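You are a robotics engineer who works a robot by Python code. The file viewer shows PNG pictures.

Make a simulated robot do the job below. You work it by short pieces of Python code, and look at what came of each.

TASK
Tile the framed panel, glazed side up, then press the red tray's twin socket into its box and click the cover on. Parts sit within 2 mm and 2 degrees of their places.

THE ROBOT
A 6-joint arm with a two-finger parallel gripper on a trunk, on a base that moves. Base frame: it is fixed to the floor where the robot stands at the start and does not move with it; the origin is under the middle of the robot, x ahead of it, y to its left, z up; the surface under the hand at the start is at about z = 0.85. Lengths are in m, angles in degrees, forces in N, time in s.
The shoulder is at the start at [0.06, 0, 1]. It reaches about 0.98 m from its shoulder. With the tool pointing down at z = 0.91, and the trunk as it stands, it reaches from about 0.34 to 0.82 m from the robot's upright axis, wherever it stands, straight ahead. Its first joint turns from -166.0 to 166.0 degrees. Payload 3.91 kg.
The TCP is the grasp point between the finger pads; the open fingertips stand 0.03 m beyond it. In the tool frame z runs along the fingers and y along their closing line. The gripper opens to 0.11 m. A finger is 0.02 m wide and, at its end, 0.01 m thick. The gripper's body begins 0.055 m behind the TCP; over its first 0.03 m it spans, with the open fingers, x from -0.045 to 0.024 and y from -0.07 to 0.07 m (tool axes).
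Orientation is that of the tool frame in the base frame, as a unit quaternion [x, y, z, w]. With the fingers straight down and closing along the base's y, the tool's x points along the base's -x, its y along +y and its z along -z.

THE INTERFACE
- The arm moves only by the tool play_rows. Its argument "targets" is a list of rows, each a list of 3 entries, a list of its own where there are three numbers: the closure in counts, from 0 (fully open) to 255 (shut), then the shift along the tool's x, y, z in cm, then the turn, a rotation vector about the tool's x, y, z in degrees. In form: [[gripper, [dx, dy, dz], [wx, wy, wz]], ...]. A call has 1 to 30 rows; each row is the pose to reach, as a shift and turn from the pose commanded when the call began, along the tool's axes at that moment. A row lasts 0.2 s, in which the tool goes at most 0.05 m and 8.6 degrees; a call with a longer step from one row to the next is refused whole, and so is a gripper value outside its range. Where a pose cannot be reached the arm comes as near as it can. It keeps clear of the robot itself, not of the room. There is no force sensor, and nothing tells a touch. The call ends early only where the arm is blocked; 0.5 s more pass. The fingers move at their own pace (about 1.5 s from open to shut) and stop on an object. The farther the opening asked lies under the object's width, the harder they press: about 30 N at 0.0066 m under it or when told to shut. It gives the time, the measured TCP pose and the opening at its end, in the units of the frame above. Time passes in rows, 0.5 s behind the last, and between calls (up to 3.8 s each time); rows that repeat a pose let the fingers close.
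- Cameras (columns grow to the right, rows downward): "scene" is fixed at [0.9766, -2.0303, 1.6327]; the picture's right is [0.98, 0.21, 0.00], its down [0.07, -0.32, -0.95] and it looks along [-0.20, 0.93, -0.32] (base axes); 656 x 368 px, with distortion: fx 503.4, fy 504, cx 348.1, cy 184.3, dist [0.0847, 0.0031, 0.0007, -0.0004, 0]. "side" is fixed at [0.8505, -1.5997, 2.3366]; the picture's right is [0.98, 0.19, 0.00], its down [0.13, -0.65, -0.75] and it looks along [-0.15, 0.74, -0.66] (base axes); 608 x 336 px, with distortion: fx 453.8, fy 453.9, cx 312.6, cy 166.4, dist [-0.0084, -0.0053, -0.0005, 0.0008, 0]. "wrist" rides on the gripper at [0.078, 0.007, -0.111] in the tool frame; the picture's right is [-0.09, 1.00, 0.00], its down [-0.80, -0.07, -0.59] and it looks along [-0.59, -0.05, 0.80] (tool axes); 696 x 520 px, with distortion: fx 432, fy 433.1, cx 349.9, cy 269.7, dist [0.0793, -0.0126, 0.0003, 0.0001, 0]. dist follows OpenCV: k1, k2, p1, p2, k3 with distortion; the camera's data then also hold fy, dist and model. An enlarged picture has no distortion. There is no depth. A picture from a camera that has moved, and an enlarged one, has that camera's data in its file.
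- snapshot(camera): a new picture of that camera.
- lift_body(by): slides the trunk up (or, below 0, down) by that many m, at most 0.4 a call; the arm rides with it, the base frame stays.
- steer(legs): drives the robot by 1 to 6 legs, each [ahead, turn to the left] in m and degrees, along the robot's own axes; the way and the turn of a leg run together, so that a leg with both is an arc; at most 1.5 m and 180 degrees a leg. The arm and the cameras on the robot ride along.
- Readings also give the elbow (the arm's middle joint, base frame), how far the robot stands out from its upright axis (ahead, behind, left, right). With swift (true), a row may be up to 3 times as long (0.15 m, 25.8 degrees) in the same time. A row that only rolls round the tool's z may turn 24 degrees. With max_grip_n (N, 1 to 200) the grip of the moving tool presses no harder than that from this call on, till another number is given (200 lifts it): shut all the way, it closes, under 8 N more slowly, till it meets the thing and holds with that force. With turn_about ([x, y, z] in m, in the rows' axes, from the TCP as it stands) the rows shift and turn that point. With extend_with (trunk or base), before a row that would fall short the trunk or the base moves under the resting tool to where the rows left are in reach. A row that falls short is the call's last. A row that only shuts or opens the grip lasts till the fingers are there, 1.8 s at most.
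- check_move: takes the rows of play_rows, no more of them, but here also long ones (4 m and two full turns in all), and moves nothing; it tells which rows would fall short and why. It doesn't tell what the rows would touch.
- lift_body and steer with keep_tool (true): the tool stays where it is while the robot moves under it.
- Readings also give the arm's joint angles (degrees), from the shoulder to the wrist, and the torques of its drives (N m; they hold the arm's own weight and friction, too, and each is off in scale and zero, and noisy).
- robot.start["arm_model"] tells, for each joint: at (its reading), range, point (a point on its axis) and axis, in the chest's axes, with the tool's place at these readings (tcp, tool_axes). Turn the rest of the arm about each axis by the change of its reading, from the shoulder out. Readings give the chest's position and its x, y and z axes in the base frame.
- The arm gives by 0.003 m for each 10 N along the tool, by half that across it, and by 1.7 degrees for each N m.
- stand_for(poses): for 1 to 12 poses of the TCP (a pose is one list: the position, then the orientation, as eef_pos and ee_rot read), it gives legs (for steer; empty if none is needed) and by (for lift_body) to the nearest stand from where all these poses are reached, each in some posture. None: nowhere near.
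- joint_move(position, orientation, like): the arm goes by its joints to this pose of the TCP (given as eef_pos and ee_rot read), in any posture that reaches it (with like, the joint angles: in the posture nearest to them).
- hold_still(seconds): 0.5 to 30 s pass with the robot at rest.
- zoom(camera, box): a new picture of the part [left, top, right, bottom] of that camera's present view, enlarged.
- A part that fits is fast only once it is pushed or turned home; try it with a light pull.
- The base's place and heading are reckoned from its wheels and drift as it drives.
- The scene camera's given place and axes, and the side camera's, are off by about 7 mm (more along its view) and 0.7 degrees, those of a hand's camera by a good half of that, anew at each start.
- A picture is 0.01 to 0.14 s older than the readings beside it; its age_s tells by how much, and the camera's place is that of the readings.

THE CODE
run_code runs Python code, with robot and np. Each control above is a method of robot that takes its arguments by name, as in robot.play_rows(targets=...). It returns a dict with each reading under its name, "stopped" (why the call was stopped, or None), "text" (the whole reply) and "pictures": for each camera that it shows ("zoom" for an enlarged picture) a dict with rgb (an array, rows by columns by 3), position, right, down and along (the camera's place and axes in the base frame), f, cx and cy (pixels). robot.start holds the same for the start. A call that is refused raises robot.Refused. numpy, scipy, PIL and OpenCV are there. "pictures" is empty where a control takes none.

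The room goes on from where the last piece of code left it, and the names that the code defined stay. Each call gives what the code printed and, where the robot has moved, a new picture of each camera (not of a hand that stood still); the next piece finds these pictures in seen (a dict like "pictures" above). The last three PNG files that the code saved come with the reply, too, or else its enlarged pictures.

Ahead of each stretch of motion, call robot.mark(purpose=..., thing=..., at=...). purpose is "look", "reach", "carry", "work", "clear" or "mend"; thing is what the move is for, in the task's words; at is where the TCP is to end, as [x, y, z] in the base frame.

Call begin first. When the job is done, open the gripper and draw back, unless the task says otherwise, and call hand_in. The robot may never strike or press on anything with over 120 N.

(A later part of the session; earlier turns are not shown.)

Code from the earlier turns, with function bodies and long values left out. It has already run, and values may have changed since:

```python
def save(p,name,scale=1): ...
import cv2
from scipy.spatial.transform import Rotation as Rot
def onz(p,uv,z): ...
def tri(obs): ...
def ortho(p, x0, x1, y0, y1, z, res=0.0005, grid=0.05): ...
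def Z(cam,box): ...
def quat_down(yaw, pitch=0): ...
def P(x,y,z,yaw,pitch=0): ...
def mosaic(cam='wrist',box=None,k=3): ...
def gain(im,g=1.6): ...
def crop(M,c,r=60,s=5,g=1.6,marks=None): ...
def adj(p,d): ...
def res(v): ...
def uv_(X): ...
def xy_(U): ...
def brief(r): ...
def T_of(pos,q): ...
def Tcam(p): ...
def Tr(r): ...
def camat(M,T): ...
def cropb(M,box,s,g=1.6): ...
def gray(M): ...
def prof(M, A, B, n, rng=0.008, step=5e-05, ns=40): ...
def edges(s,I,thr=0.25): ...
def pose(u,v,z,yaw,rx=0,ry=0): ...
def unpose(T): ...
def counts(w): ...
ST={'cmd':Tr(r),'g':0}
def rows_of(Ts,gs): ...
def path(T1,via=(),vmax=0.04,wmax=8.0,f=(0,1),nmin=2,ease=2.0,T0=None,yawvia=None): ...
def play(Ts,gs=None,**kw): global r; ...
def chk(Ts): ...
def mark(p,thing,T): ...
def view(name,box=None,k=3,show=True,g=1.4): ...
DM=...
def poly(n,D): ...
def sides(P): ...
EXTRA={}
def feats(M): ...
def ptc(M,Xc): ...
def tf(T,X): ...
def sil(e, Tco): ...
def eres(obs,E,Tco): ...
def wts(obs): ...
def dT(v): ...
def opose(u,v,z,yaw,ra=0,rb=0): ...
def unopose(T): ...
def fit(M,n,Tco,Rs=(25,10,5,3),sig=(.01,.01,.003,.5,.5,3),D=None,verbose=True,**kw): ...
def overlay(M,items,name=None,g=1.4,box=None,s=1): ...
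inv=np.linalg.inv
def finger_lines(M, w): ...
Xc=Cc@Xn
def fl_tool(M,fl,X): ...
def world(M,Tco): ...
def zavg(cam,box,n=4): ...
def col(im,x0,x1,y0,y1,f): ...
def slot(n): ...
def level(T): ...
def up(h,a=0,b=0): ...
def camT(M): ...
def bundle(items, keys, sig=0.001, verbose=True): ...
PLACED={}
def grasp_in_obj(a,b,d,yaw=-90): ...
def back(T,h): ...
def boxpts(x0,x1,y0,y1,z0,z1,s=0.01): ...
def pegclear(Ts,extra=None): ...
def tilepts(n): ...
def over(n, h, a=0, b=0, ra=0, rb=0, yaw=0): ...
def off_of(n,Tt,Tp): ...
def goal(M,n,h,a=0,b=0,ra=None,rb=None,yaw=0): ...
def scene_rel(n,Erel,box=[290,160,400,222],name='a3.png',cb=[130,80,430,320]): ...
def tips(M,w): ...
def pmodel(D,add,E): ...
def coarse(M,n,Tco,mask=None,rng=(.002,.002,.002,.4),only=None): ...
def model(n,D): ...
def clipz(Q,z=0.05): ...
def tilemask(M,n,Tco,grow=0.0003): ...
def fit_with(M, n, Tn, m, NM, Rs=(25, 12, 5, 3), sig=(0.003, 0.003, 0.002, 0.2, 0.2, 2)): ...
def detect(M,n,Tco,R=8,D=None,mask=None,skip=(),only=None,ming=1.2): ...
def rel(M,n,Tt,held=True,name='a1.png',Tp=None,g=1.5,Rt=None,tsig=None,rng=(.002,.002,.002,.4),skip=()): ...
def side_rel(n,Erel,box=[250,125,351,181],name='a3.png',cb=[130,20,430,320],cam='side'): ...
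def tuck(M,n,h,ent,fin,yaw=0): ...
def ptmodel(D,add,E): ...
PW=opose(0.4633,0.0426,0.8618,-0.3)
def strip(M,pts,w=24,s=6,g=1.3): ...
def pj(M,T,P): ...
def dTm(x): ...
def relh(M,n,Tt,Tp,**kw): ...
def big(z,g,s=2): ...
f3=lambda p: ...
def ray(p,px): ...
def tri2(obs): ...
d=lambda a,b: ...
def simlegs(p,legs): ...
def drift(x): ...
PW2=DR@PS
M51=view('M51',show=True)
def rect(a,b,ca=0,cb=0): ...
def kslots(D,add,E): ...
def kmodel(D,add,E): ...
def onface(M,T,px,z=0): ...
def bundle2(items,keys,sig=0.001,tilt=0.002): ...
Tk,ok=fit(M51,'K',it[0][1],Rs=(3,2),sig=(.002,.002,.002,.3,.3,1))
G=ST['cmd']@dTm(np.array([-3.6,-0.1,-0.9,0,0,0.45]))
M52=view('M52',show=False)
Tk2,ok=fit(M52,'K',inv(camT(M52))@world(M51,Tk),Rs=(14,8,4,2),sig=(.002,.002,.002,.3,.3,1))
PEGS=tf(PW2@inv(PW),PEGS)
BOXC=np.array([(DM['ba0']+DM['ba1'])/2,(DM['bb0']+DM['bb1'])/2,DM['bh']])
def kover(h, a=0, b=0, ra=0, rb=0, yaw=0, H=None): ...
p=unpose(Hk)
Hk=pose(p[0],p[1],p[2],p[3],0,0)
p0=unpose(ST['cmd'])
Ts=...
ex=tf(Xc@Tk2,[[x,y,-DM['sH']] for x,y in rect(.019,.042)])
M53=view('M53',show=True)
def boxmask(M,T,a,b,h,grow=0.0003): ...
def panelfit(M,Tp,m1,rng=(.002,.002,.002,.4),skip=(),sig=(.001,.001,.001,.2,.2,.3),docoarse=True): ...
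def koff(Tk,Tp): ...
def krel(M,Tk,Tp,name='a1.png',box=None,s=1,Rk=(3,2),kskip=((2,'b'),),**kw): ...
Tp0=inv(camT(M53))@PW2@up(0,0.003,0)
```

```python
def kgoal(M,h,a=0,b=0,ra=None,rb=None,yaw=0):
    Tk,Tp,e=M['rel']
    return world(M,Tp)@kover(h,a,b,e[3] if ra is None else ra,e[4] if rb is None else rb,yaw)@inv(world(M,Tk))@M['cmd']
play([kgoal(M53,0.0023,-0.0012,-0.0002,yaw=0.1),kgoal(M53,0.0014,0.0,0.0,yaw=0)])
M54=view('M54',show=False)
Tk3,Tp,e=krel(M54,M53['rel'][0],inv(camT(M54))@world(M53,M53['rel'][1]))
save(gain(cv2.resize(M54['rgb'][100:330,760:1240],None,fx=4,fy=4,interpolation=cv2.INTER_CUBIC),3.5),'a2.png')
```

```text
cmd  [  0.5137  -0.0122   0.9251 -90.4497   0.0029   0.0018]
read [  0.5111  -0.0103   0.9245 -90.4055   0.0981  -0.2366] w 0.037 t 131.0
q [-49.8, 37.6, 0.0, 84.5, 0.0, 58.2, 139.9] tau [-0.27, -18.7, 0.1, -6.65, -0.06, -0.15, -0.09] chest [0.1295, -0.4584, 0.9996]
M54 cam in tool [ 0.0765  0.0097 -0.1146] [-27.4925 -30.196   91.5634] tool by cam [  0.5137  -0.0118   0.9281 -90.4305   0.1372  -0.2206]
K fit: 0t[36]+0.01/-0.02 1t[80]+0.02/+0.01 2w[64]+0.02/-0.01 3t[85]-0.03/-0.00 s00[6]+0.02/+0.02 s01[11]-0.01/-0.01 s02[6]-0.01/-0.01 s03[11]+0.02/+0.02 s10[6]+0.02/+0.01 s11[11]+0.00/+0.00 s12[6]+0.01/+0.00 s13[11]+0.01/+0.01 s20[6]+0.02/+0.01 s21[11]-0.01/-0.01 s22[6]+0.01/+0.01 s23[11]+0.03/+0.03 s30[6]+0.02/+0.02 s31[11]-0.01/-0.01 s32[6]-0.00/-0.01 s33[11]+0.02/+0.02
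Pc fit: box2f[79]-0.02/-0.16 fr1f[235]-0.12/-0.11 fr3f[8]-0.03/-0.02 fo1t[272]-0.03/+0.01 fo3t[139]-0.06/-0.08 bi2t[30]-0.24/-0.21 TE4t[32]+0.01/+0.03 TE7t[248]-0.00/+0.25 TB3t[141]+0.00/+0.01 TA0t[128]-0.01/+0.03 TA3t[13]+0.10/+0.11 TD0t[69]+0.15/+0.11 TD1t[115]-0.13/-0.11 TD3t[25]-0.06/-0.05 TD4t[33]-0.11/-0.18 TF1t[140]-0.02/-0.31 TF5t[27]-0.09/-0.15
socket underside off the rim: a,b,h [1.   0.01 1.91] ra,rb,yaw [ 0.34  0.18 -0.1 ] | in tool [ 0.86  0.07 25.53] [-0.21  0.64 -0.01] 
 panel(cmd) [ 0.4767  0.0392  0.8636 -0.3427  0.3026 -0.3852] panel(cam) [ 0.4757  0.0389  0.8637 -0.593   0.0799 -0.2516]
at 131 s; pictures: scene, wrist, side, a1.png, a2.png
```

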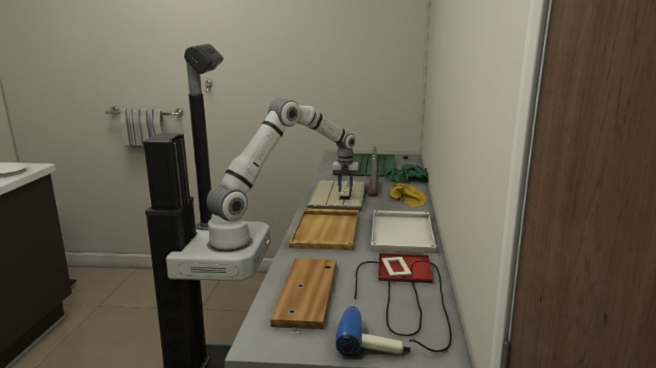

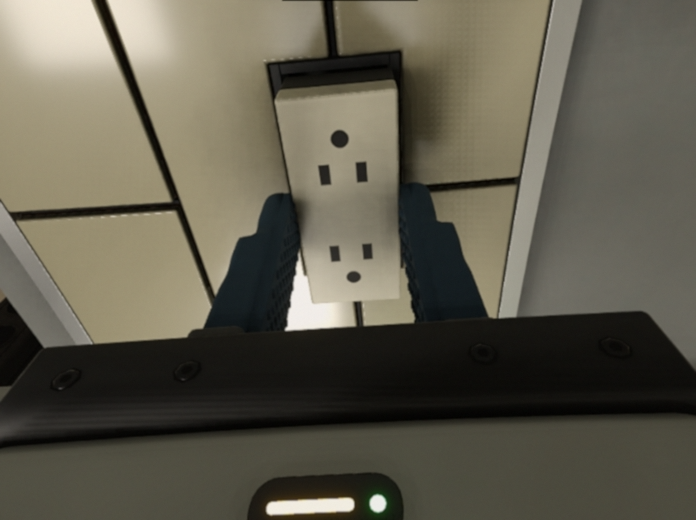

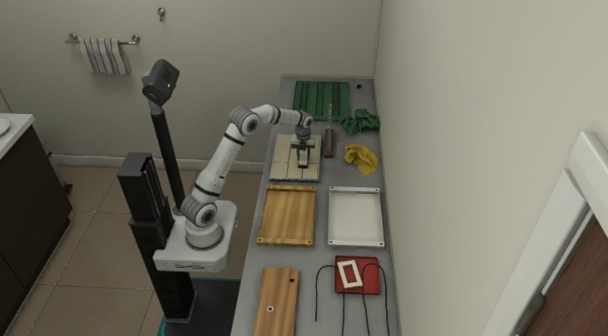

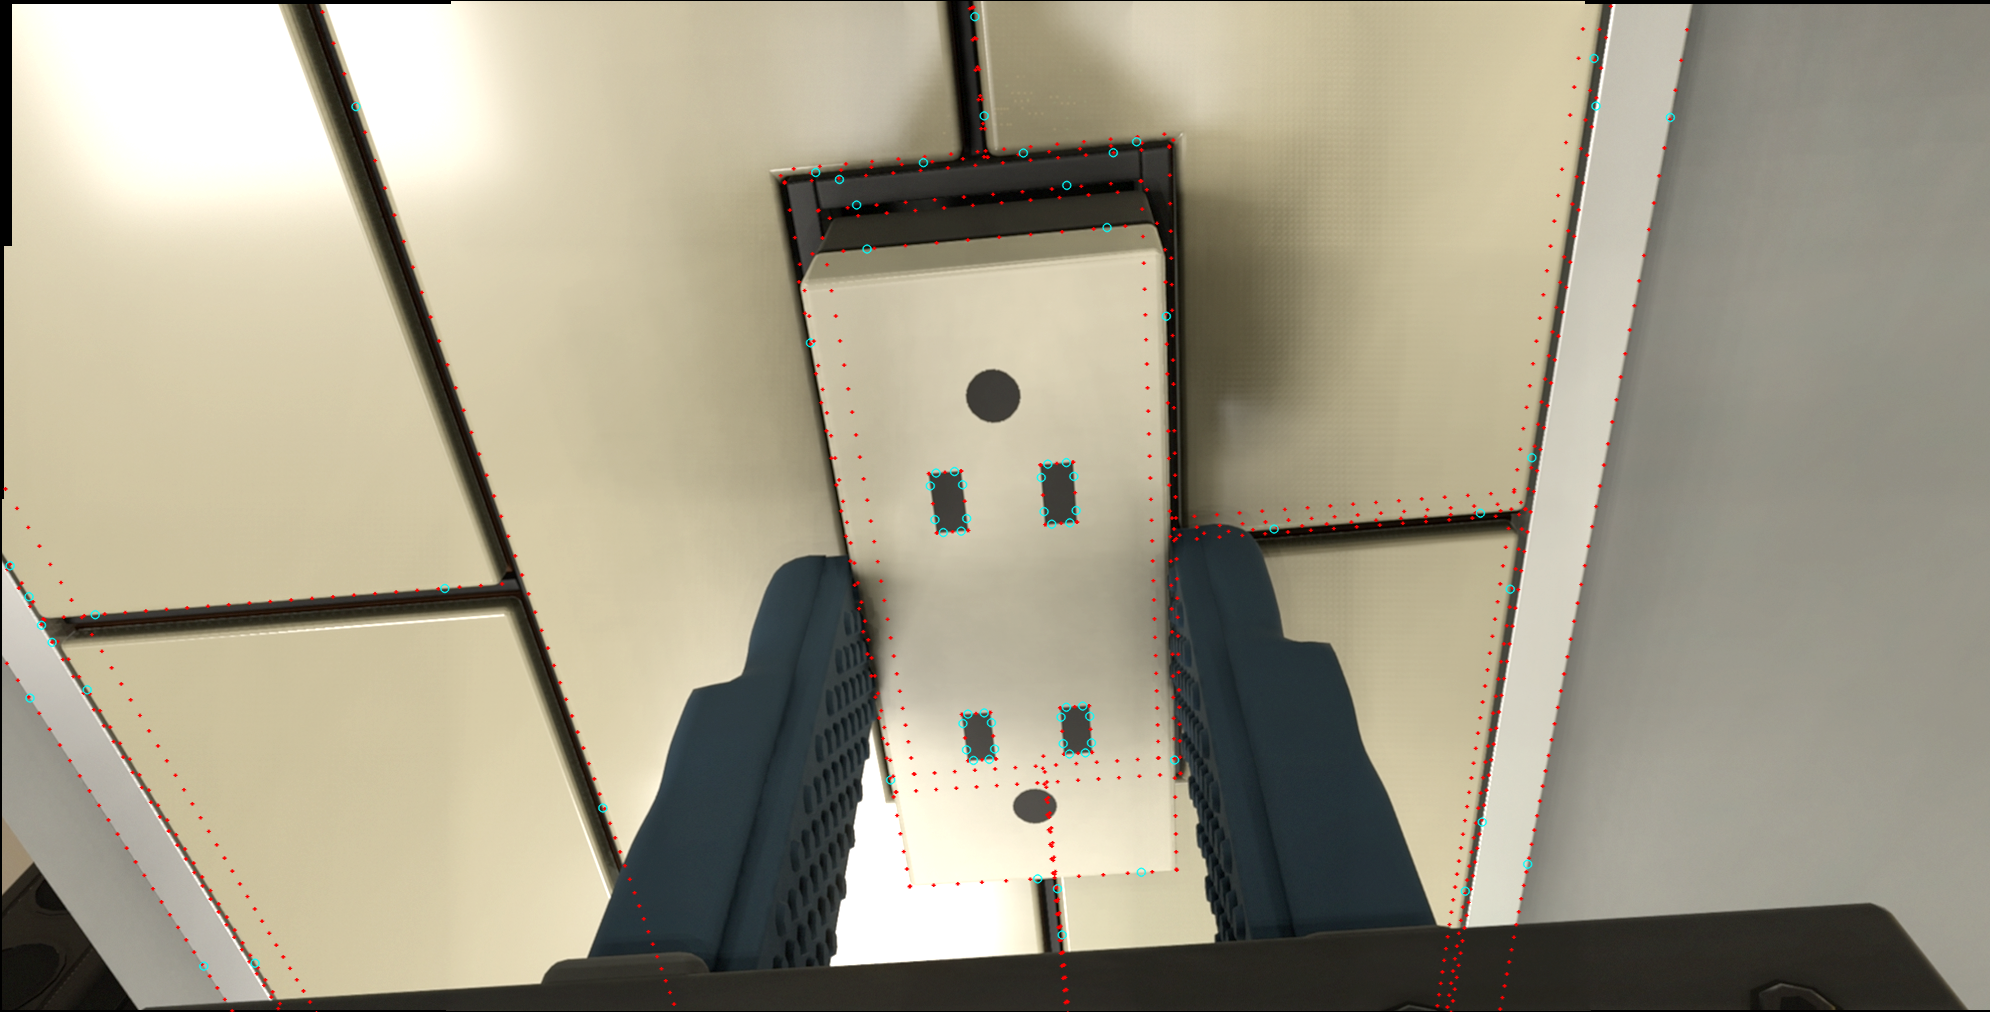

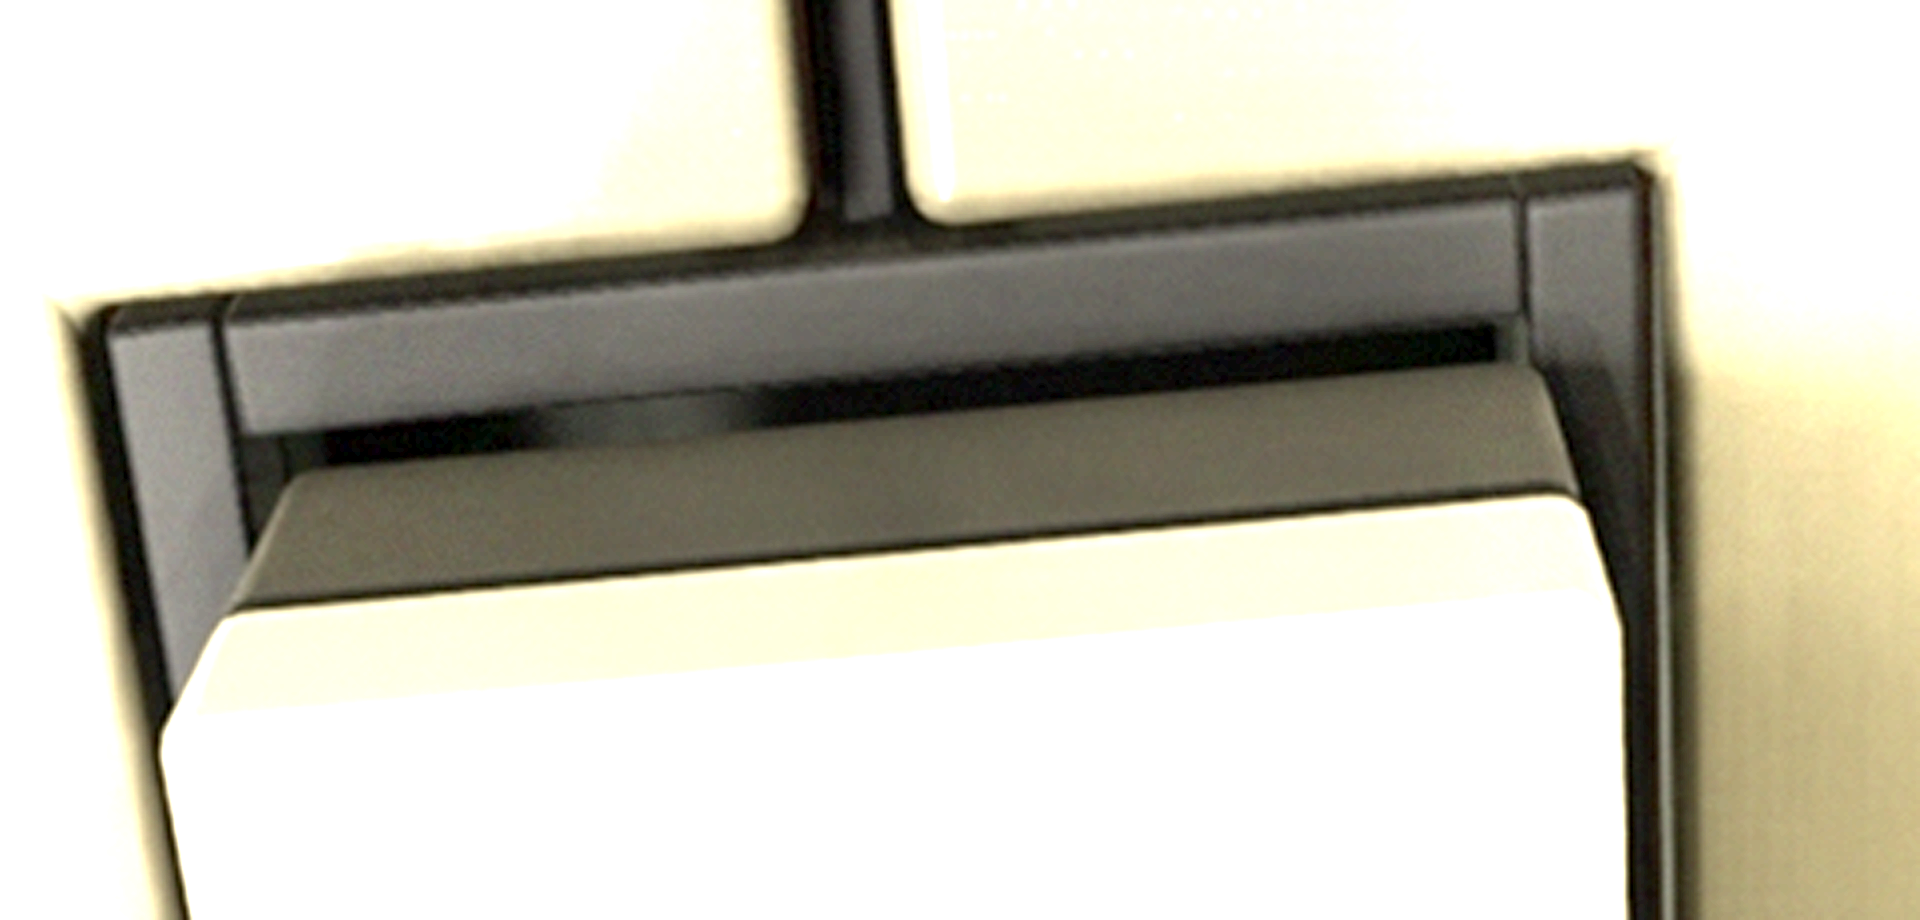

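```python
play([kgoal(M54,0.0009,0.0002,0.0001,yaw=-0.03),kgoal(M54,-0.0008,0.0001,0.0001,yaw=-0.03),kgoal(M54,-0.003,0.0001,0.0001,yaw=-0.03)])
M55=view('M55',show=False)
Tk3,Tp,e=krel(M55,M54['rel'][0],inv(camT(M55))@world(M54,M54['rel'][1]),rng=(.002,.002,.004,.4))
save(gain(cv2.resize(M55['rgb'][100:330,760:1240],None,fx=4,fy=4,interpolation=cv2.INTER_CUBIC),3.5),'a2.png')
```

```text
cmd  [  0.5128  -0.0121   0.9202 -90.3828   0.0024   0.0014]
read [  0.5129  -0.0105   0.9227 -90.4055   0.1616   0.0116] w 0.037 t 131.8
q [-49.9, 37.8, 0.0, 84.6, 0.1, 57.7, 139.9] tau [-0.56, -16.24, 0.13, -6.06, 0.19, -0.41, -0.08] chest [0.1293, -0.4587, 0.9997]
M55 cam in tool [ 0.0783  0.0051 -0.1118] [-27.6561 -30.0867  91.4825] tool by cam [  0.5113  -0.0103   0.9235 -90.3068   0.0653  -0.0181]
K fit: 0t[36]+0.01/-0.02 1t[80]+0.02/+0.01 2w[64]+0.01/-0.01 3t[94]-0.03/-0.00 s00[6]+0.02/+0.01 s01[11]-0.01/-0.01 s02[6]-0.00/-0.00 s03[11]+0.02/+0.02 s10[6]+0.01/+0.00 s11[11]+0.00/+0.00 s12[6]+0.01/+0.01 s13[11]+0.01/+0.01 s20[6]+0.01/+0.01 s21[11]-0.01/-0.02 s22[6]+0.01/+0.01 s23[11]+0.03/+0.03 s30[6]+0.02/+0.02 s31[11]-0.01/-0.01 s32[6]-0.00/-0.01 s33[11]+0.02/+0.02
Pc fit: box2f[77]+0.02/-0.13 fr1f[264]-0.13/-0.10 fr3f[8]-0.04/-0.03 fo1t[266]-0.02/-0.00 fo3t[127]-0.05/-0.07 TE4t[32]-0.03/+0.01 TE7t[246]-0.00/+0.23 TB3t[133]+0.01/+0.02 TA0t[128]-0.02/+0.01 TA3t[9]+0.12/+0.12 TD0t[68]+0.10/+0.06 TD1t[118]-0.13/-0.11 TD3t[27]-0.06/-0.06 TD4t[33]-0.14/-0.21 TF1t[133]-0.03/-0.30 TF5t[26]-0.10/-0.14
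socket underside off the rim: a,b,h [ 0.46  0.96 -1.15] ra,rb,yaw [ 0.41  0.15 -0.1 ] | in tool [ 0.86  0.07 25.51] [-0.18  0.66 -0.01] 
 panel(cmd) [ 0.4763  0.0383  0.8617 -0.2735  0.2466 -0.3359] panel(cam) [ 0.4738  0.0396  0.8623 -0.4675  0.2269 -0.273 ]
at 132 s; pictures: scene, wrist, side, a1.png, a2.png
```

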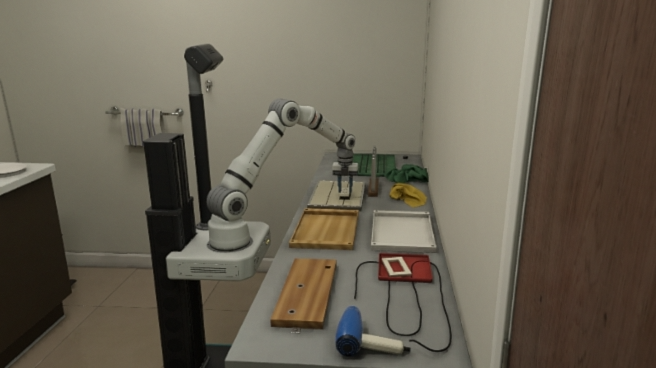

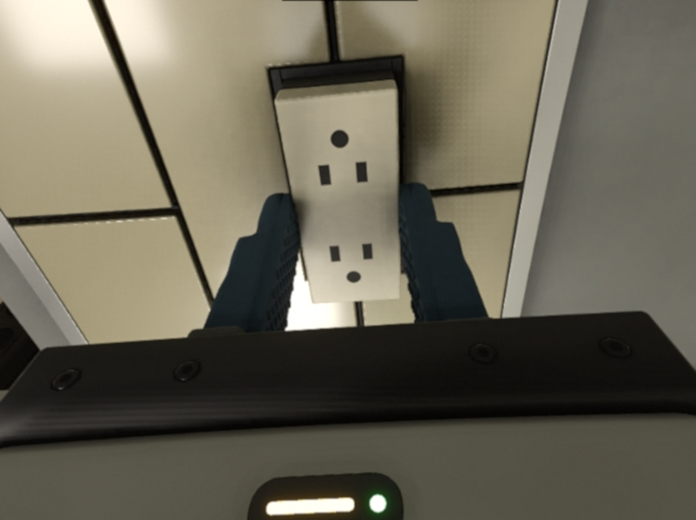

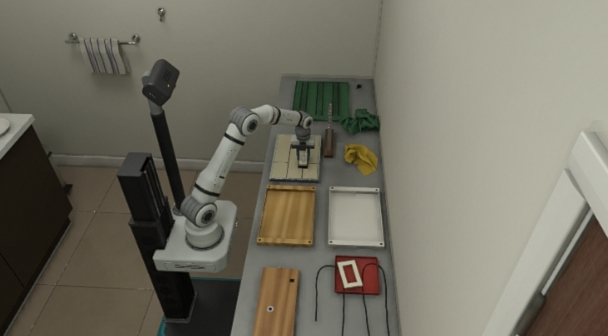

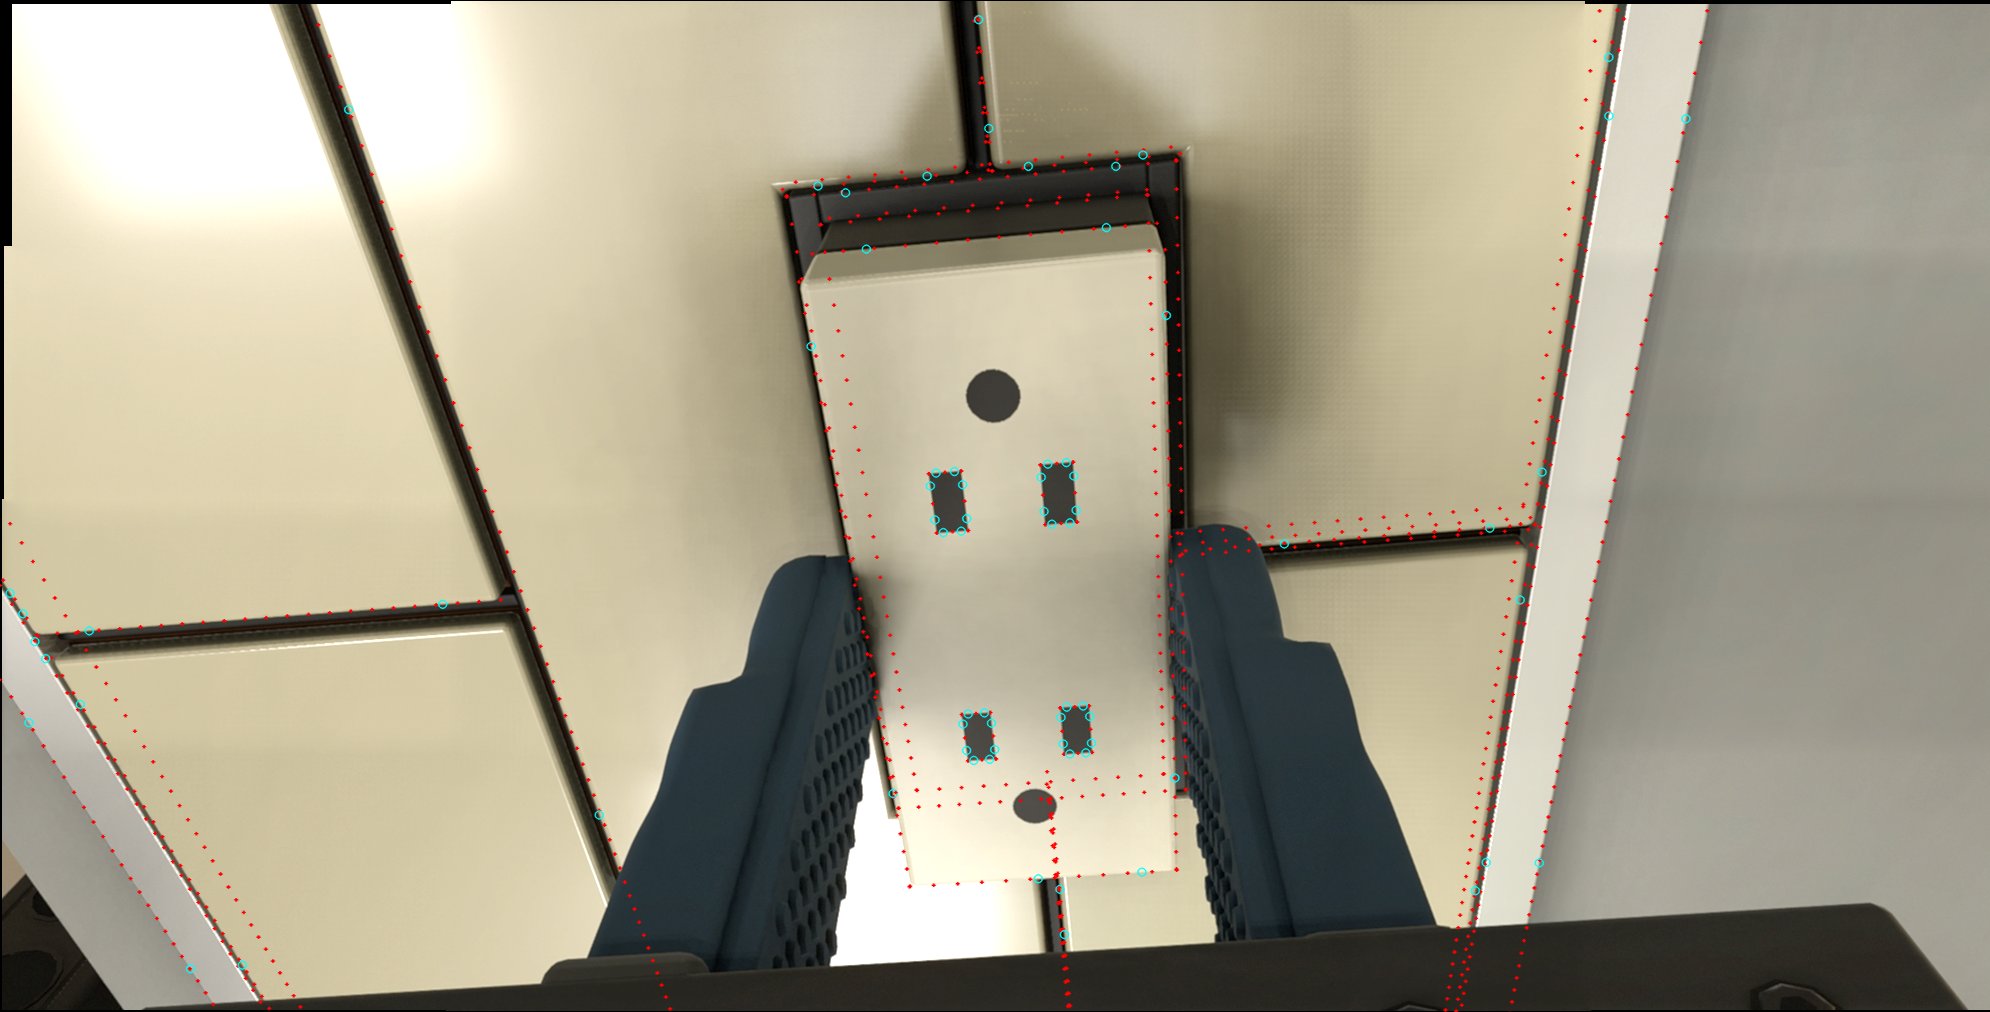

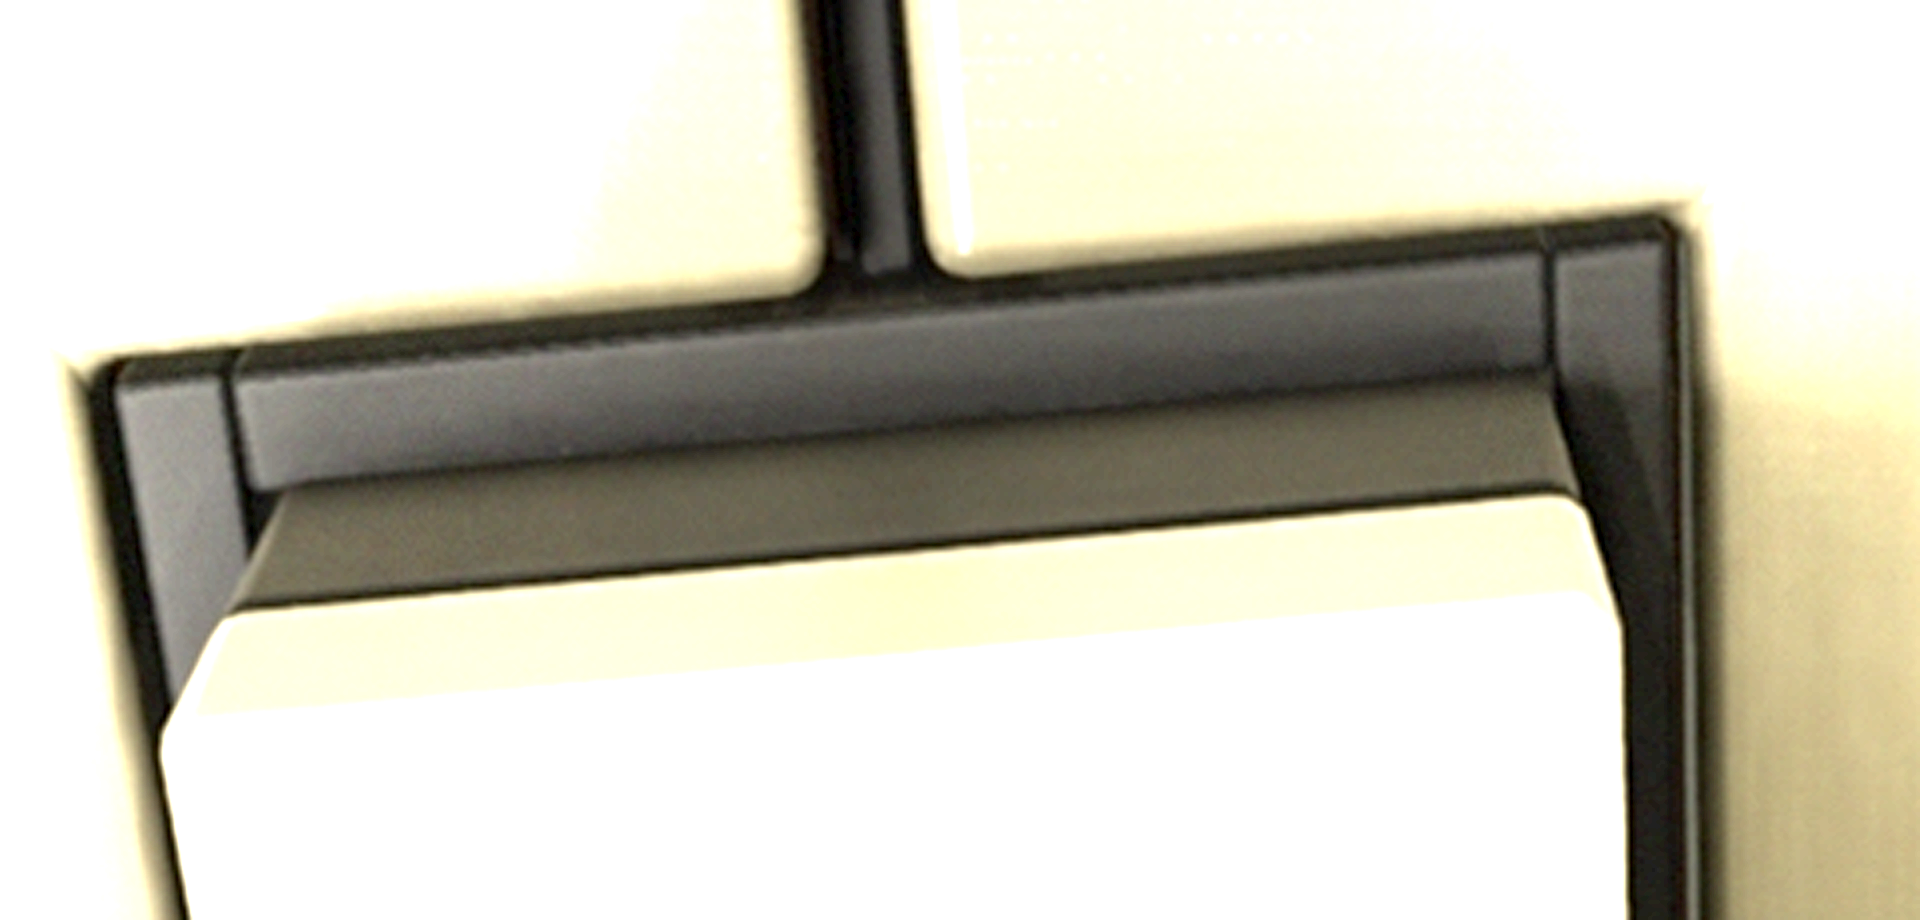

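```python
Gs=[kgoal(M55,h,a,b,yaw=-0.03) for h,a,b in ((-0.003,0.0002,0.0005),(-0.007,0.0001,0.0002),(-0.0115,0.0001,0.0002),(-0.0155,0.0001,0.0002),(-0.0185,0.0001,0.0002),(-0.020,0.0001,0.0002))]
mark('work','press the twin socket into its box',Gs[-1])
play(Gs)
M56=view('M56',show=False)
Tk3,Tp,e=krel(M56,M55['rel'][0],inv(camT(M56))@world(M55,M55['rel'][1])@up(-0.001),rng=(.002,.002,.004,.4),kskip=((2,'b'),(2,'w')),Rk=(6,3,2))
z=zavg('scene',[315,170,375,210],3); save(big(z,1.6,3),'a3.png')
```

```text
cmd  [  0.5126  -0.0127   0.9013 -90.3098   0.0018   0.0011]
read [  0.5104  -0.0114   0.9072 -90.4055   0.1616   0.0116] w 0.037 t 133.3
q [-49.9, 38.9, 0.0, 85.3, 0.0, 56.1, 140.0] tau [-0.55, -12.13, 0.08, -3.57, -0.12, -0.35, -0.04] chest [0.1272, -0.4594, 1.0003]
M56 cam in tool [ 0.0794  0.0087 -0.1124] [-27.7622 -30.2717  91.5597] tool by cam [  0.5122  -0.0105   0.9089 -90.4248   0.085   -0.1937]
K fit: 0t[35]+0.02/-0.03 1t[93]+0.03/+0.01 3t[109]-0.04/-0.01 s00[6]+0.02/+0.01 s01[11]-0.02/-0.02 s02[6]+0.00/+0.00 s03[11]+0.03/+0.03 s10[6]+0.02/+0.00 s11[11]-0.00/-0.00 s12[6]+0.01/+0.01 s13[11]+0.01/+0.01 s20[6]+0.01/+0.01 s21[11]-0.02/-0.02 s22[6]+0.01/+0.01 s23[11]+0.03/+0.03 s30[6]+0.01/+0.01 s31[11]-0.01/-0.01 s32[6]+0.00/+0.00 s33[11]+0.02/+0.02
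Pc fit: box2f[7]-0.09/-0.15 fr1f[242]-0.14/-0.11 fo1t[241]-0.00/+0.01 fo3t[66]-0.04/-0.07 TE4t[32]-0.02/-0.01 TE7t[248]+0.02/+0.23 TB3t[100]+0.03/+0.02 TA0t[124]+0.01/+0.03 TD0t[69]+0.08/+0.04 TD1t[119]-0.10/-0.09 TD3t[29]-0.06/-0.06 TD4t[33]-0.15/-0.19 TF1t[106]-0.06/-0.28 TF5t[23]-0.06/-0.11
socket underside off the rim: a,b,h [  0.14   0.15 -16.02] ra,rb,yaw [ 0.4   0.14 -0.07] | in tool [ 0.85  0.07 25.53] [-0.18  0.65 -0.02] 
 panel(cmd) [ 0.4762  0.0384  0.8577 -0.2224  0.2478 -0.3226] panel(cam) [ 0.4751  0.0401  0.8624 -0.6071  0.0528 -0.24  ]
at 133 s; pictures: scene, wrist, side, a1.png, a3.png
```

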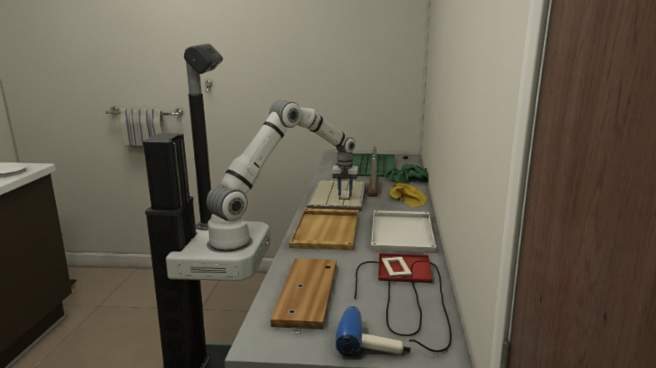

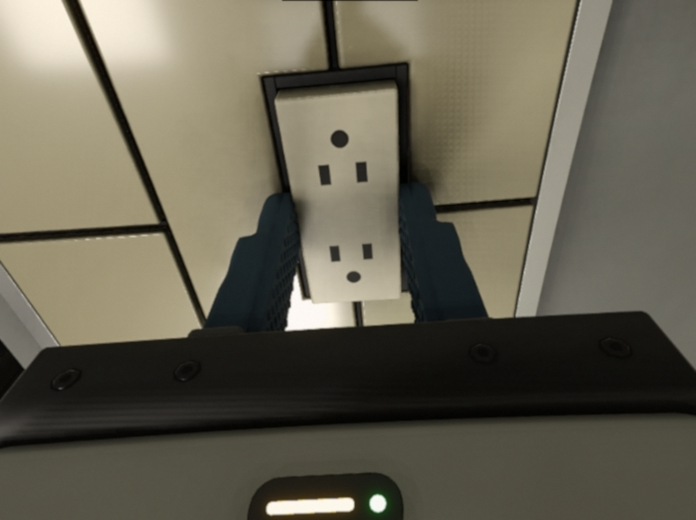

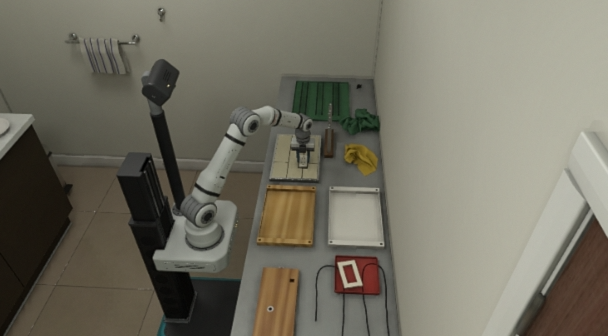

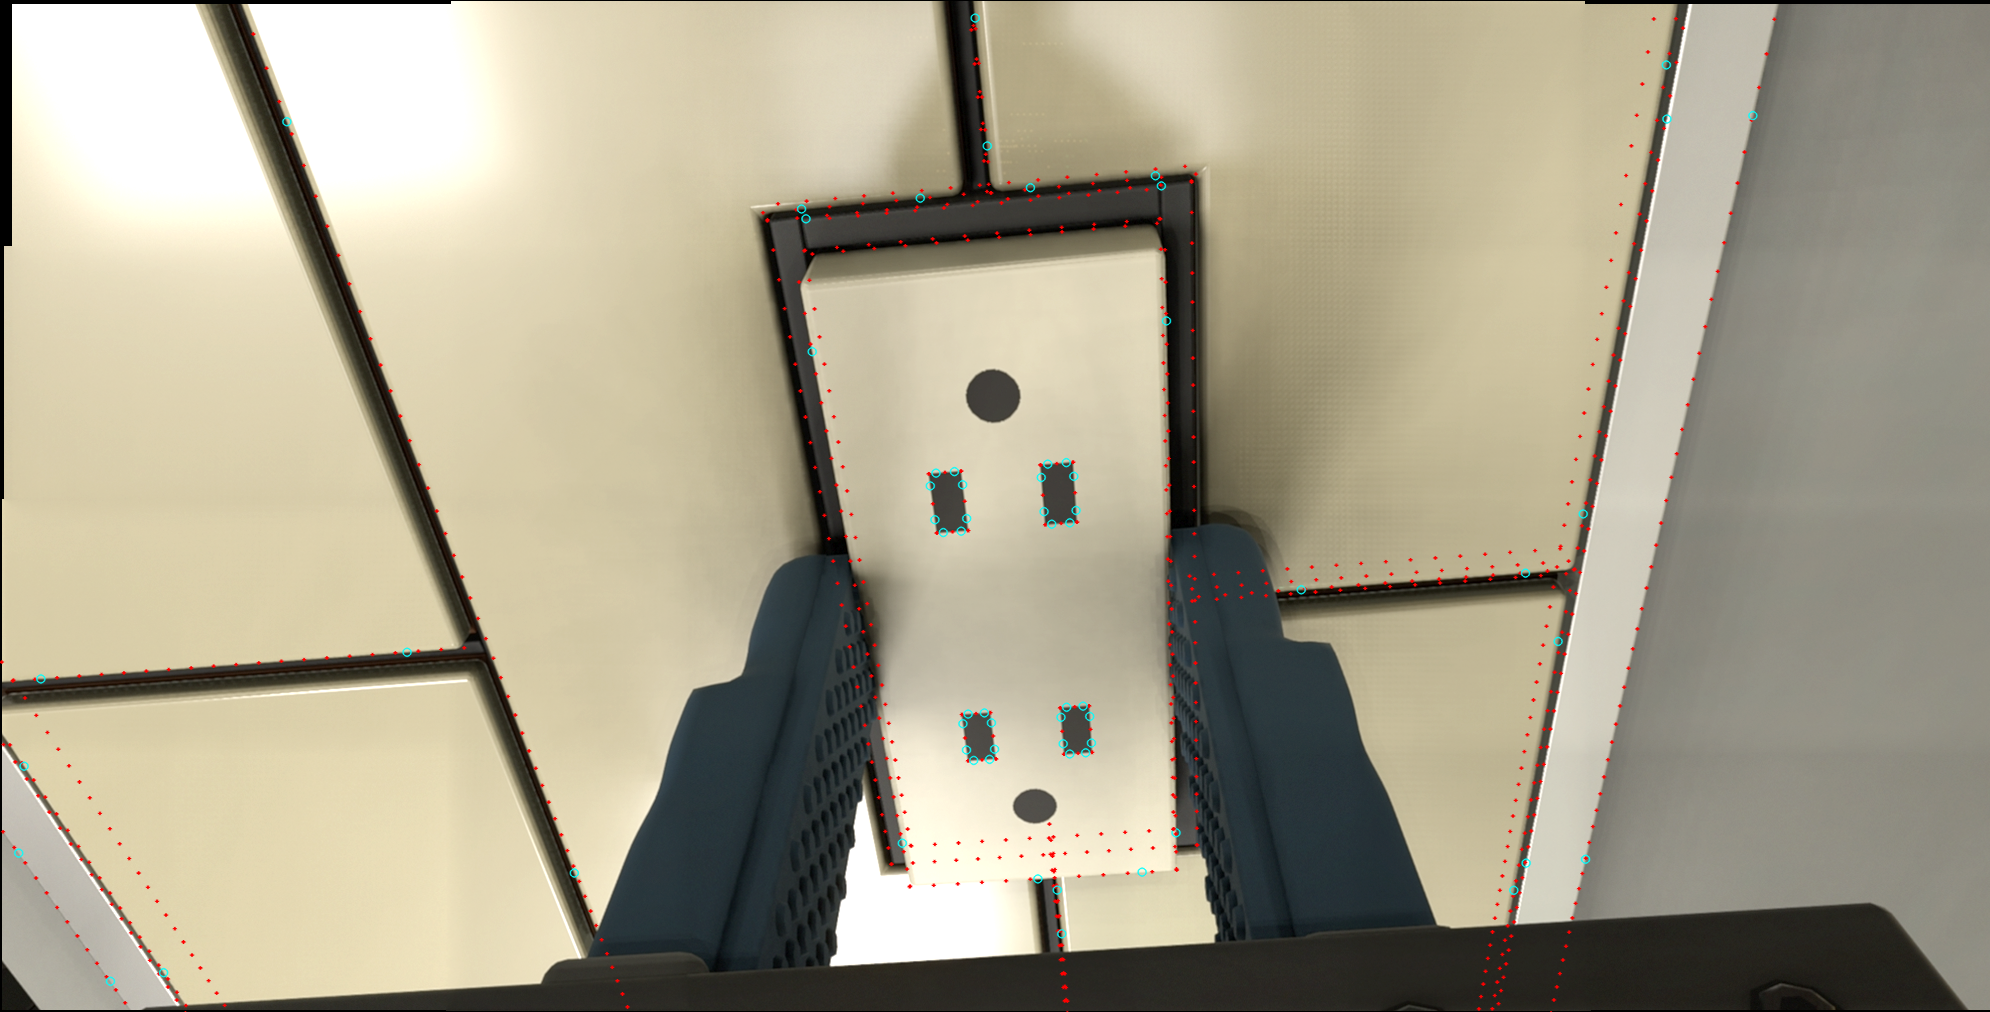

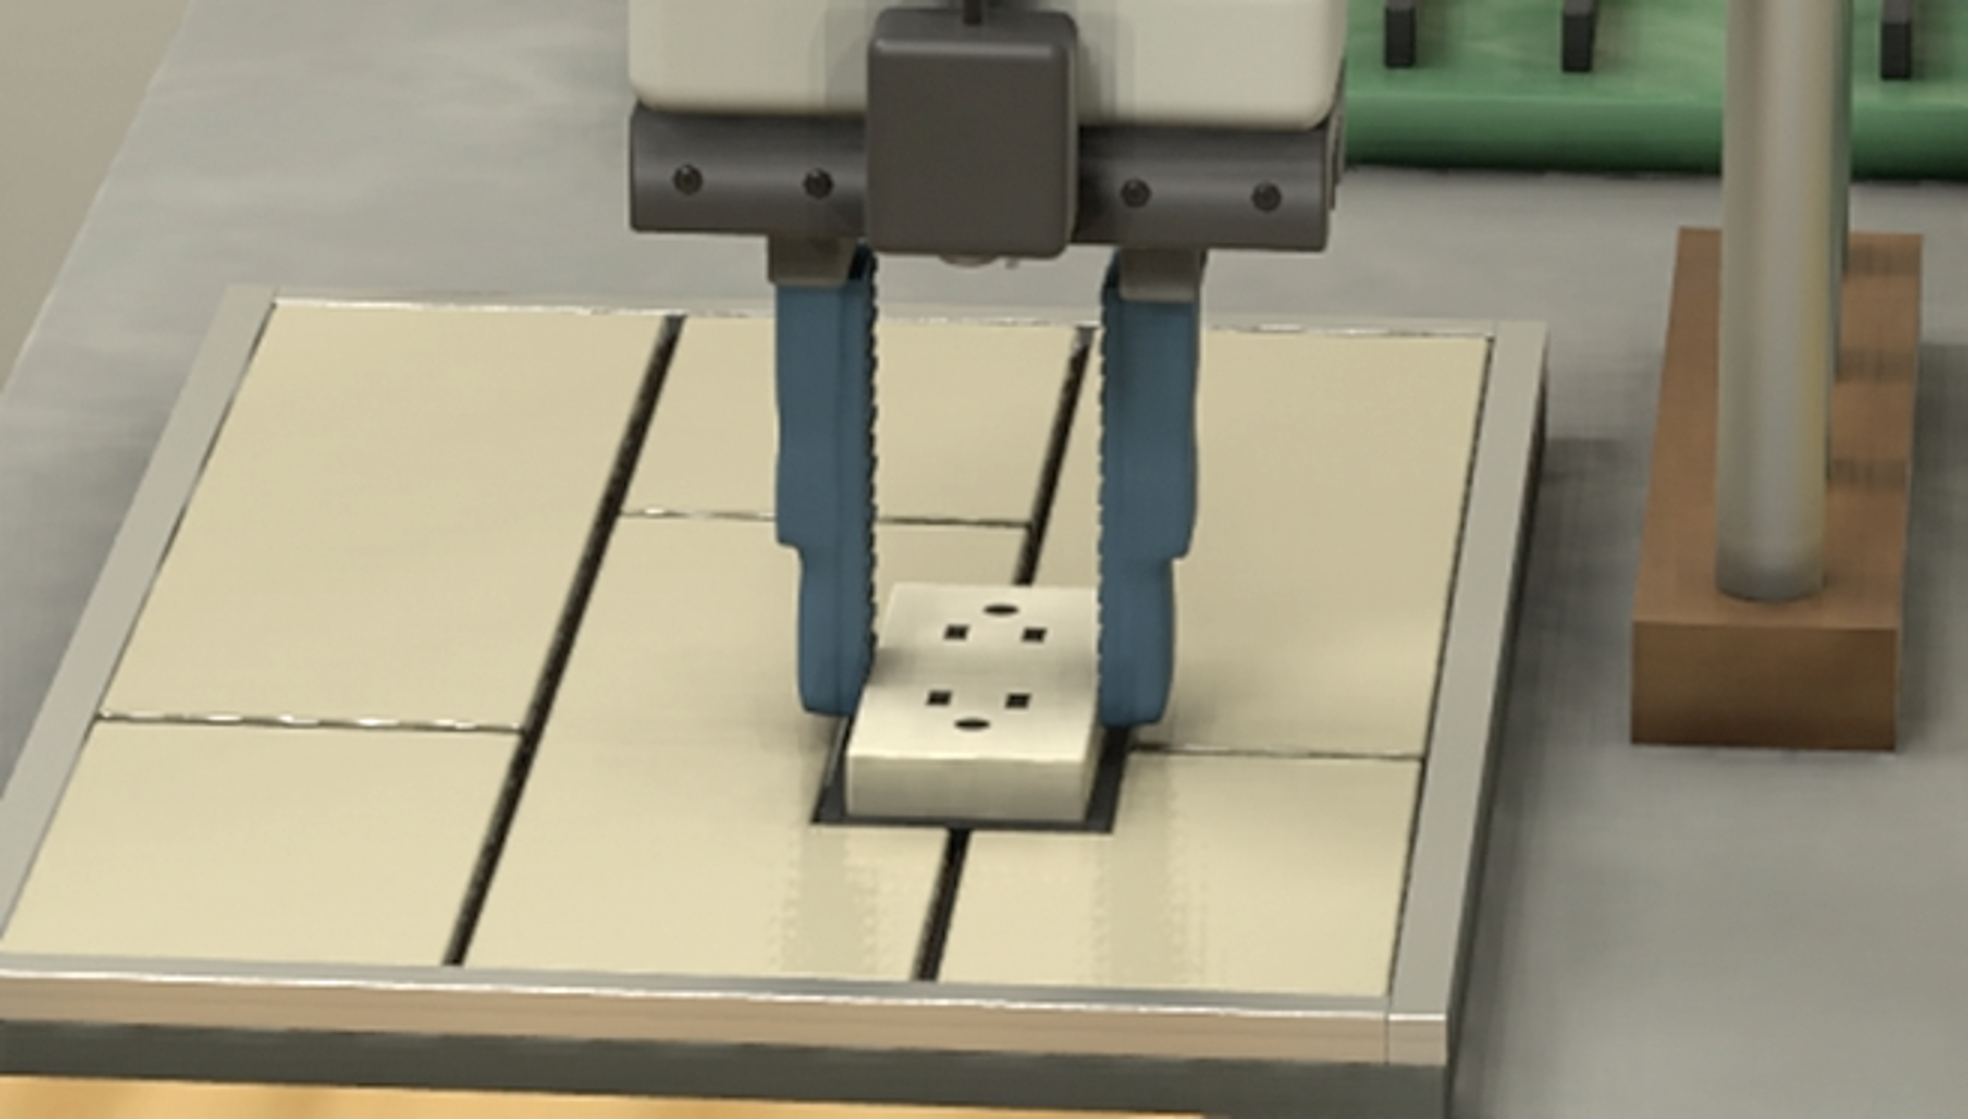

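```python
Z0=ST['cmd'].copy()
play([Z0@up(0.003),Z0@up(0.006)])
M57=view('M57',show=False)
Tk3,Tp,e=krel(M57,M56['rel'][0],M56['rel'][1]@up(0.002),rng=(.002,.002,.004,.4),kskip=((2,'b'),(2,'w')),Rk=(10,6,3,2))
z=zavg('scene',[315,170,375,210],3); save(big(z,1.6,3),'a3.png')
```

```text
cmd  [  0.5126  -0.0127   0.8953 -90.3098   0.0018   0.0011]
read [  0.5104  -0.0115   0.9071 -90.4055   0.1616   0.0116] w 0.037 t 133.9
q [-49.8, 39.0, 0.0, 85.2, 0.1, 56.0, 139.9] tau [0.72, -7.35, 0.32, -1.31, -0.23, -0.87, -0.12] chest [0.1271, -0.4605, 0.9996]
M57 cam in tool [ 0.0793  0.0087 -0.1126] [-27.6941 -30.2152  91.5702] tool by cam [  0.5122  -0.0105   0.9089 -90.4236   0.0897  -0.1147]
K fit: 0t[35]+0.02/-0.02 1t[96]+0.03/+0.01 3t[111]-0.04/-0.01 s00[6]+0.02/+0.01 s01[11]-0.02/-0.01 s02[6]-0.00/+0.00 s03[11]+0.03/+0.03 s10[6]+0.01/+0.01 s11[11]-0.00/-0.00 s12[6]+0.01/+0.01 s13[11]+0.01/+0.01 s20[6]+0.01/+0.01 s21[11]-0.01/-0.02 s22[6]+0.02/+0.02 s23[11]+0.03/+0.03 s30[6]+0.01/+0.01 s31[11]-0.01/-0.01 s32[6]+0.01/+0.00 s33[11]+0.02/+0.02
Pc fit: box2f[7]-0.07/-0.14 fr1f[242]-0.14/-0.11 fo1t[241]+0.00/+0.01 fo3t[65]-0.04/-0.07 TE4t[32]-0.02/-0.01 TE7t[248]+0.01/+0.23 TB3t[99]+0.03/+0.02 TA0t[123]+0.01/+0.03 TD0t[69]+0.08/+0.04 TD1t[119]-0.11/-0.10 TD3t[29]-0.06/-0.07 TD4t[33]-0.15/-0.19 TF1t[106]-0.06/-0.28 TF5t[23]-0.05/-0.11
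socket underside off the rim: a,b,h [  0.14   0.15 -16.02] ra,rb,yaw [ 0.41  0.11 -0.07] | in tool [ 0.85  0.07 25.52] [-0.19  0.6  -0.02] 
 panel(cmd) [ 0.4762  0.0383  0.8517 -0.2215  0.1953 -0.2924] panel(cam) [ 0.4751  0.0401  0.8624 -0.6052  0.0792 -0.2049]
at 134 s; pictures: scene, wrist, side, a1.png, a3.png
```

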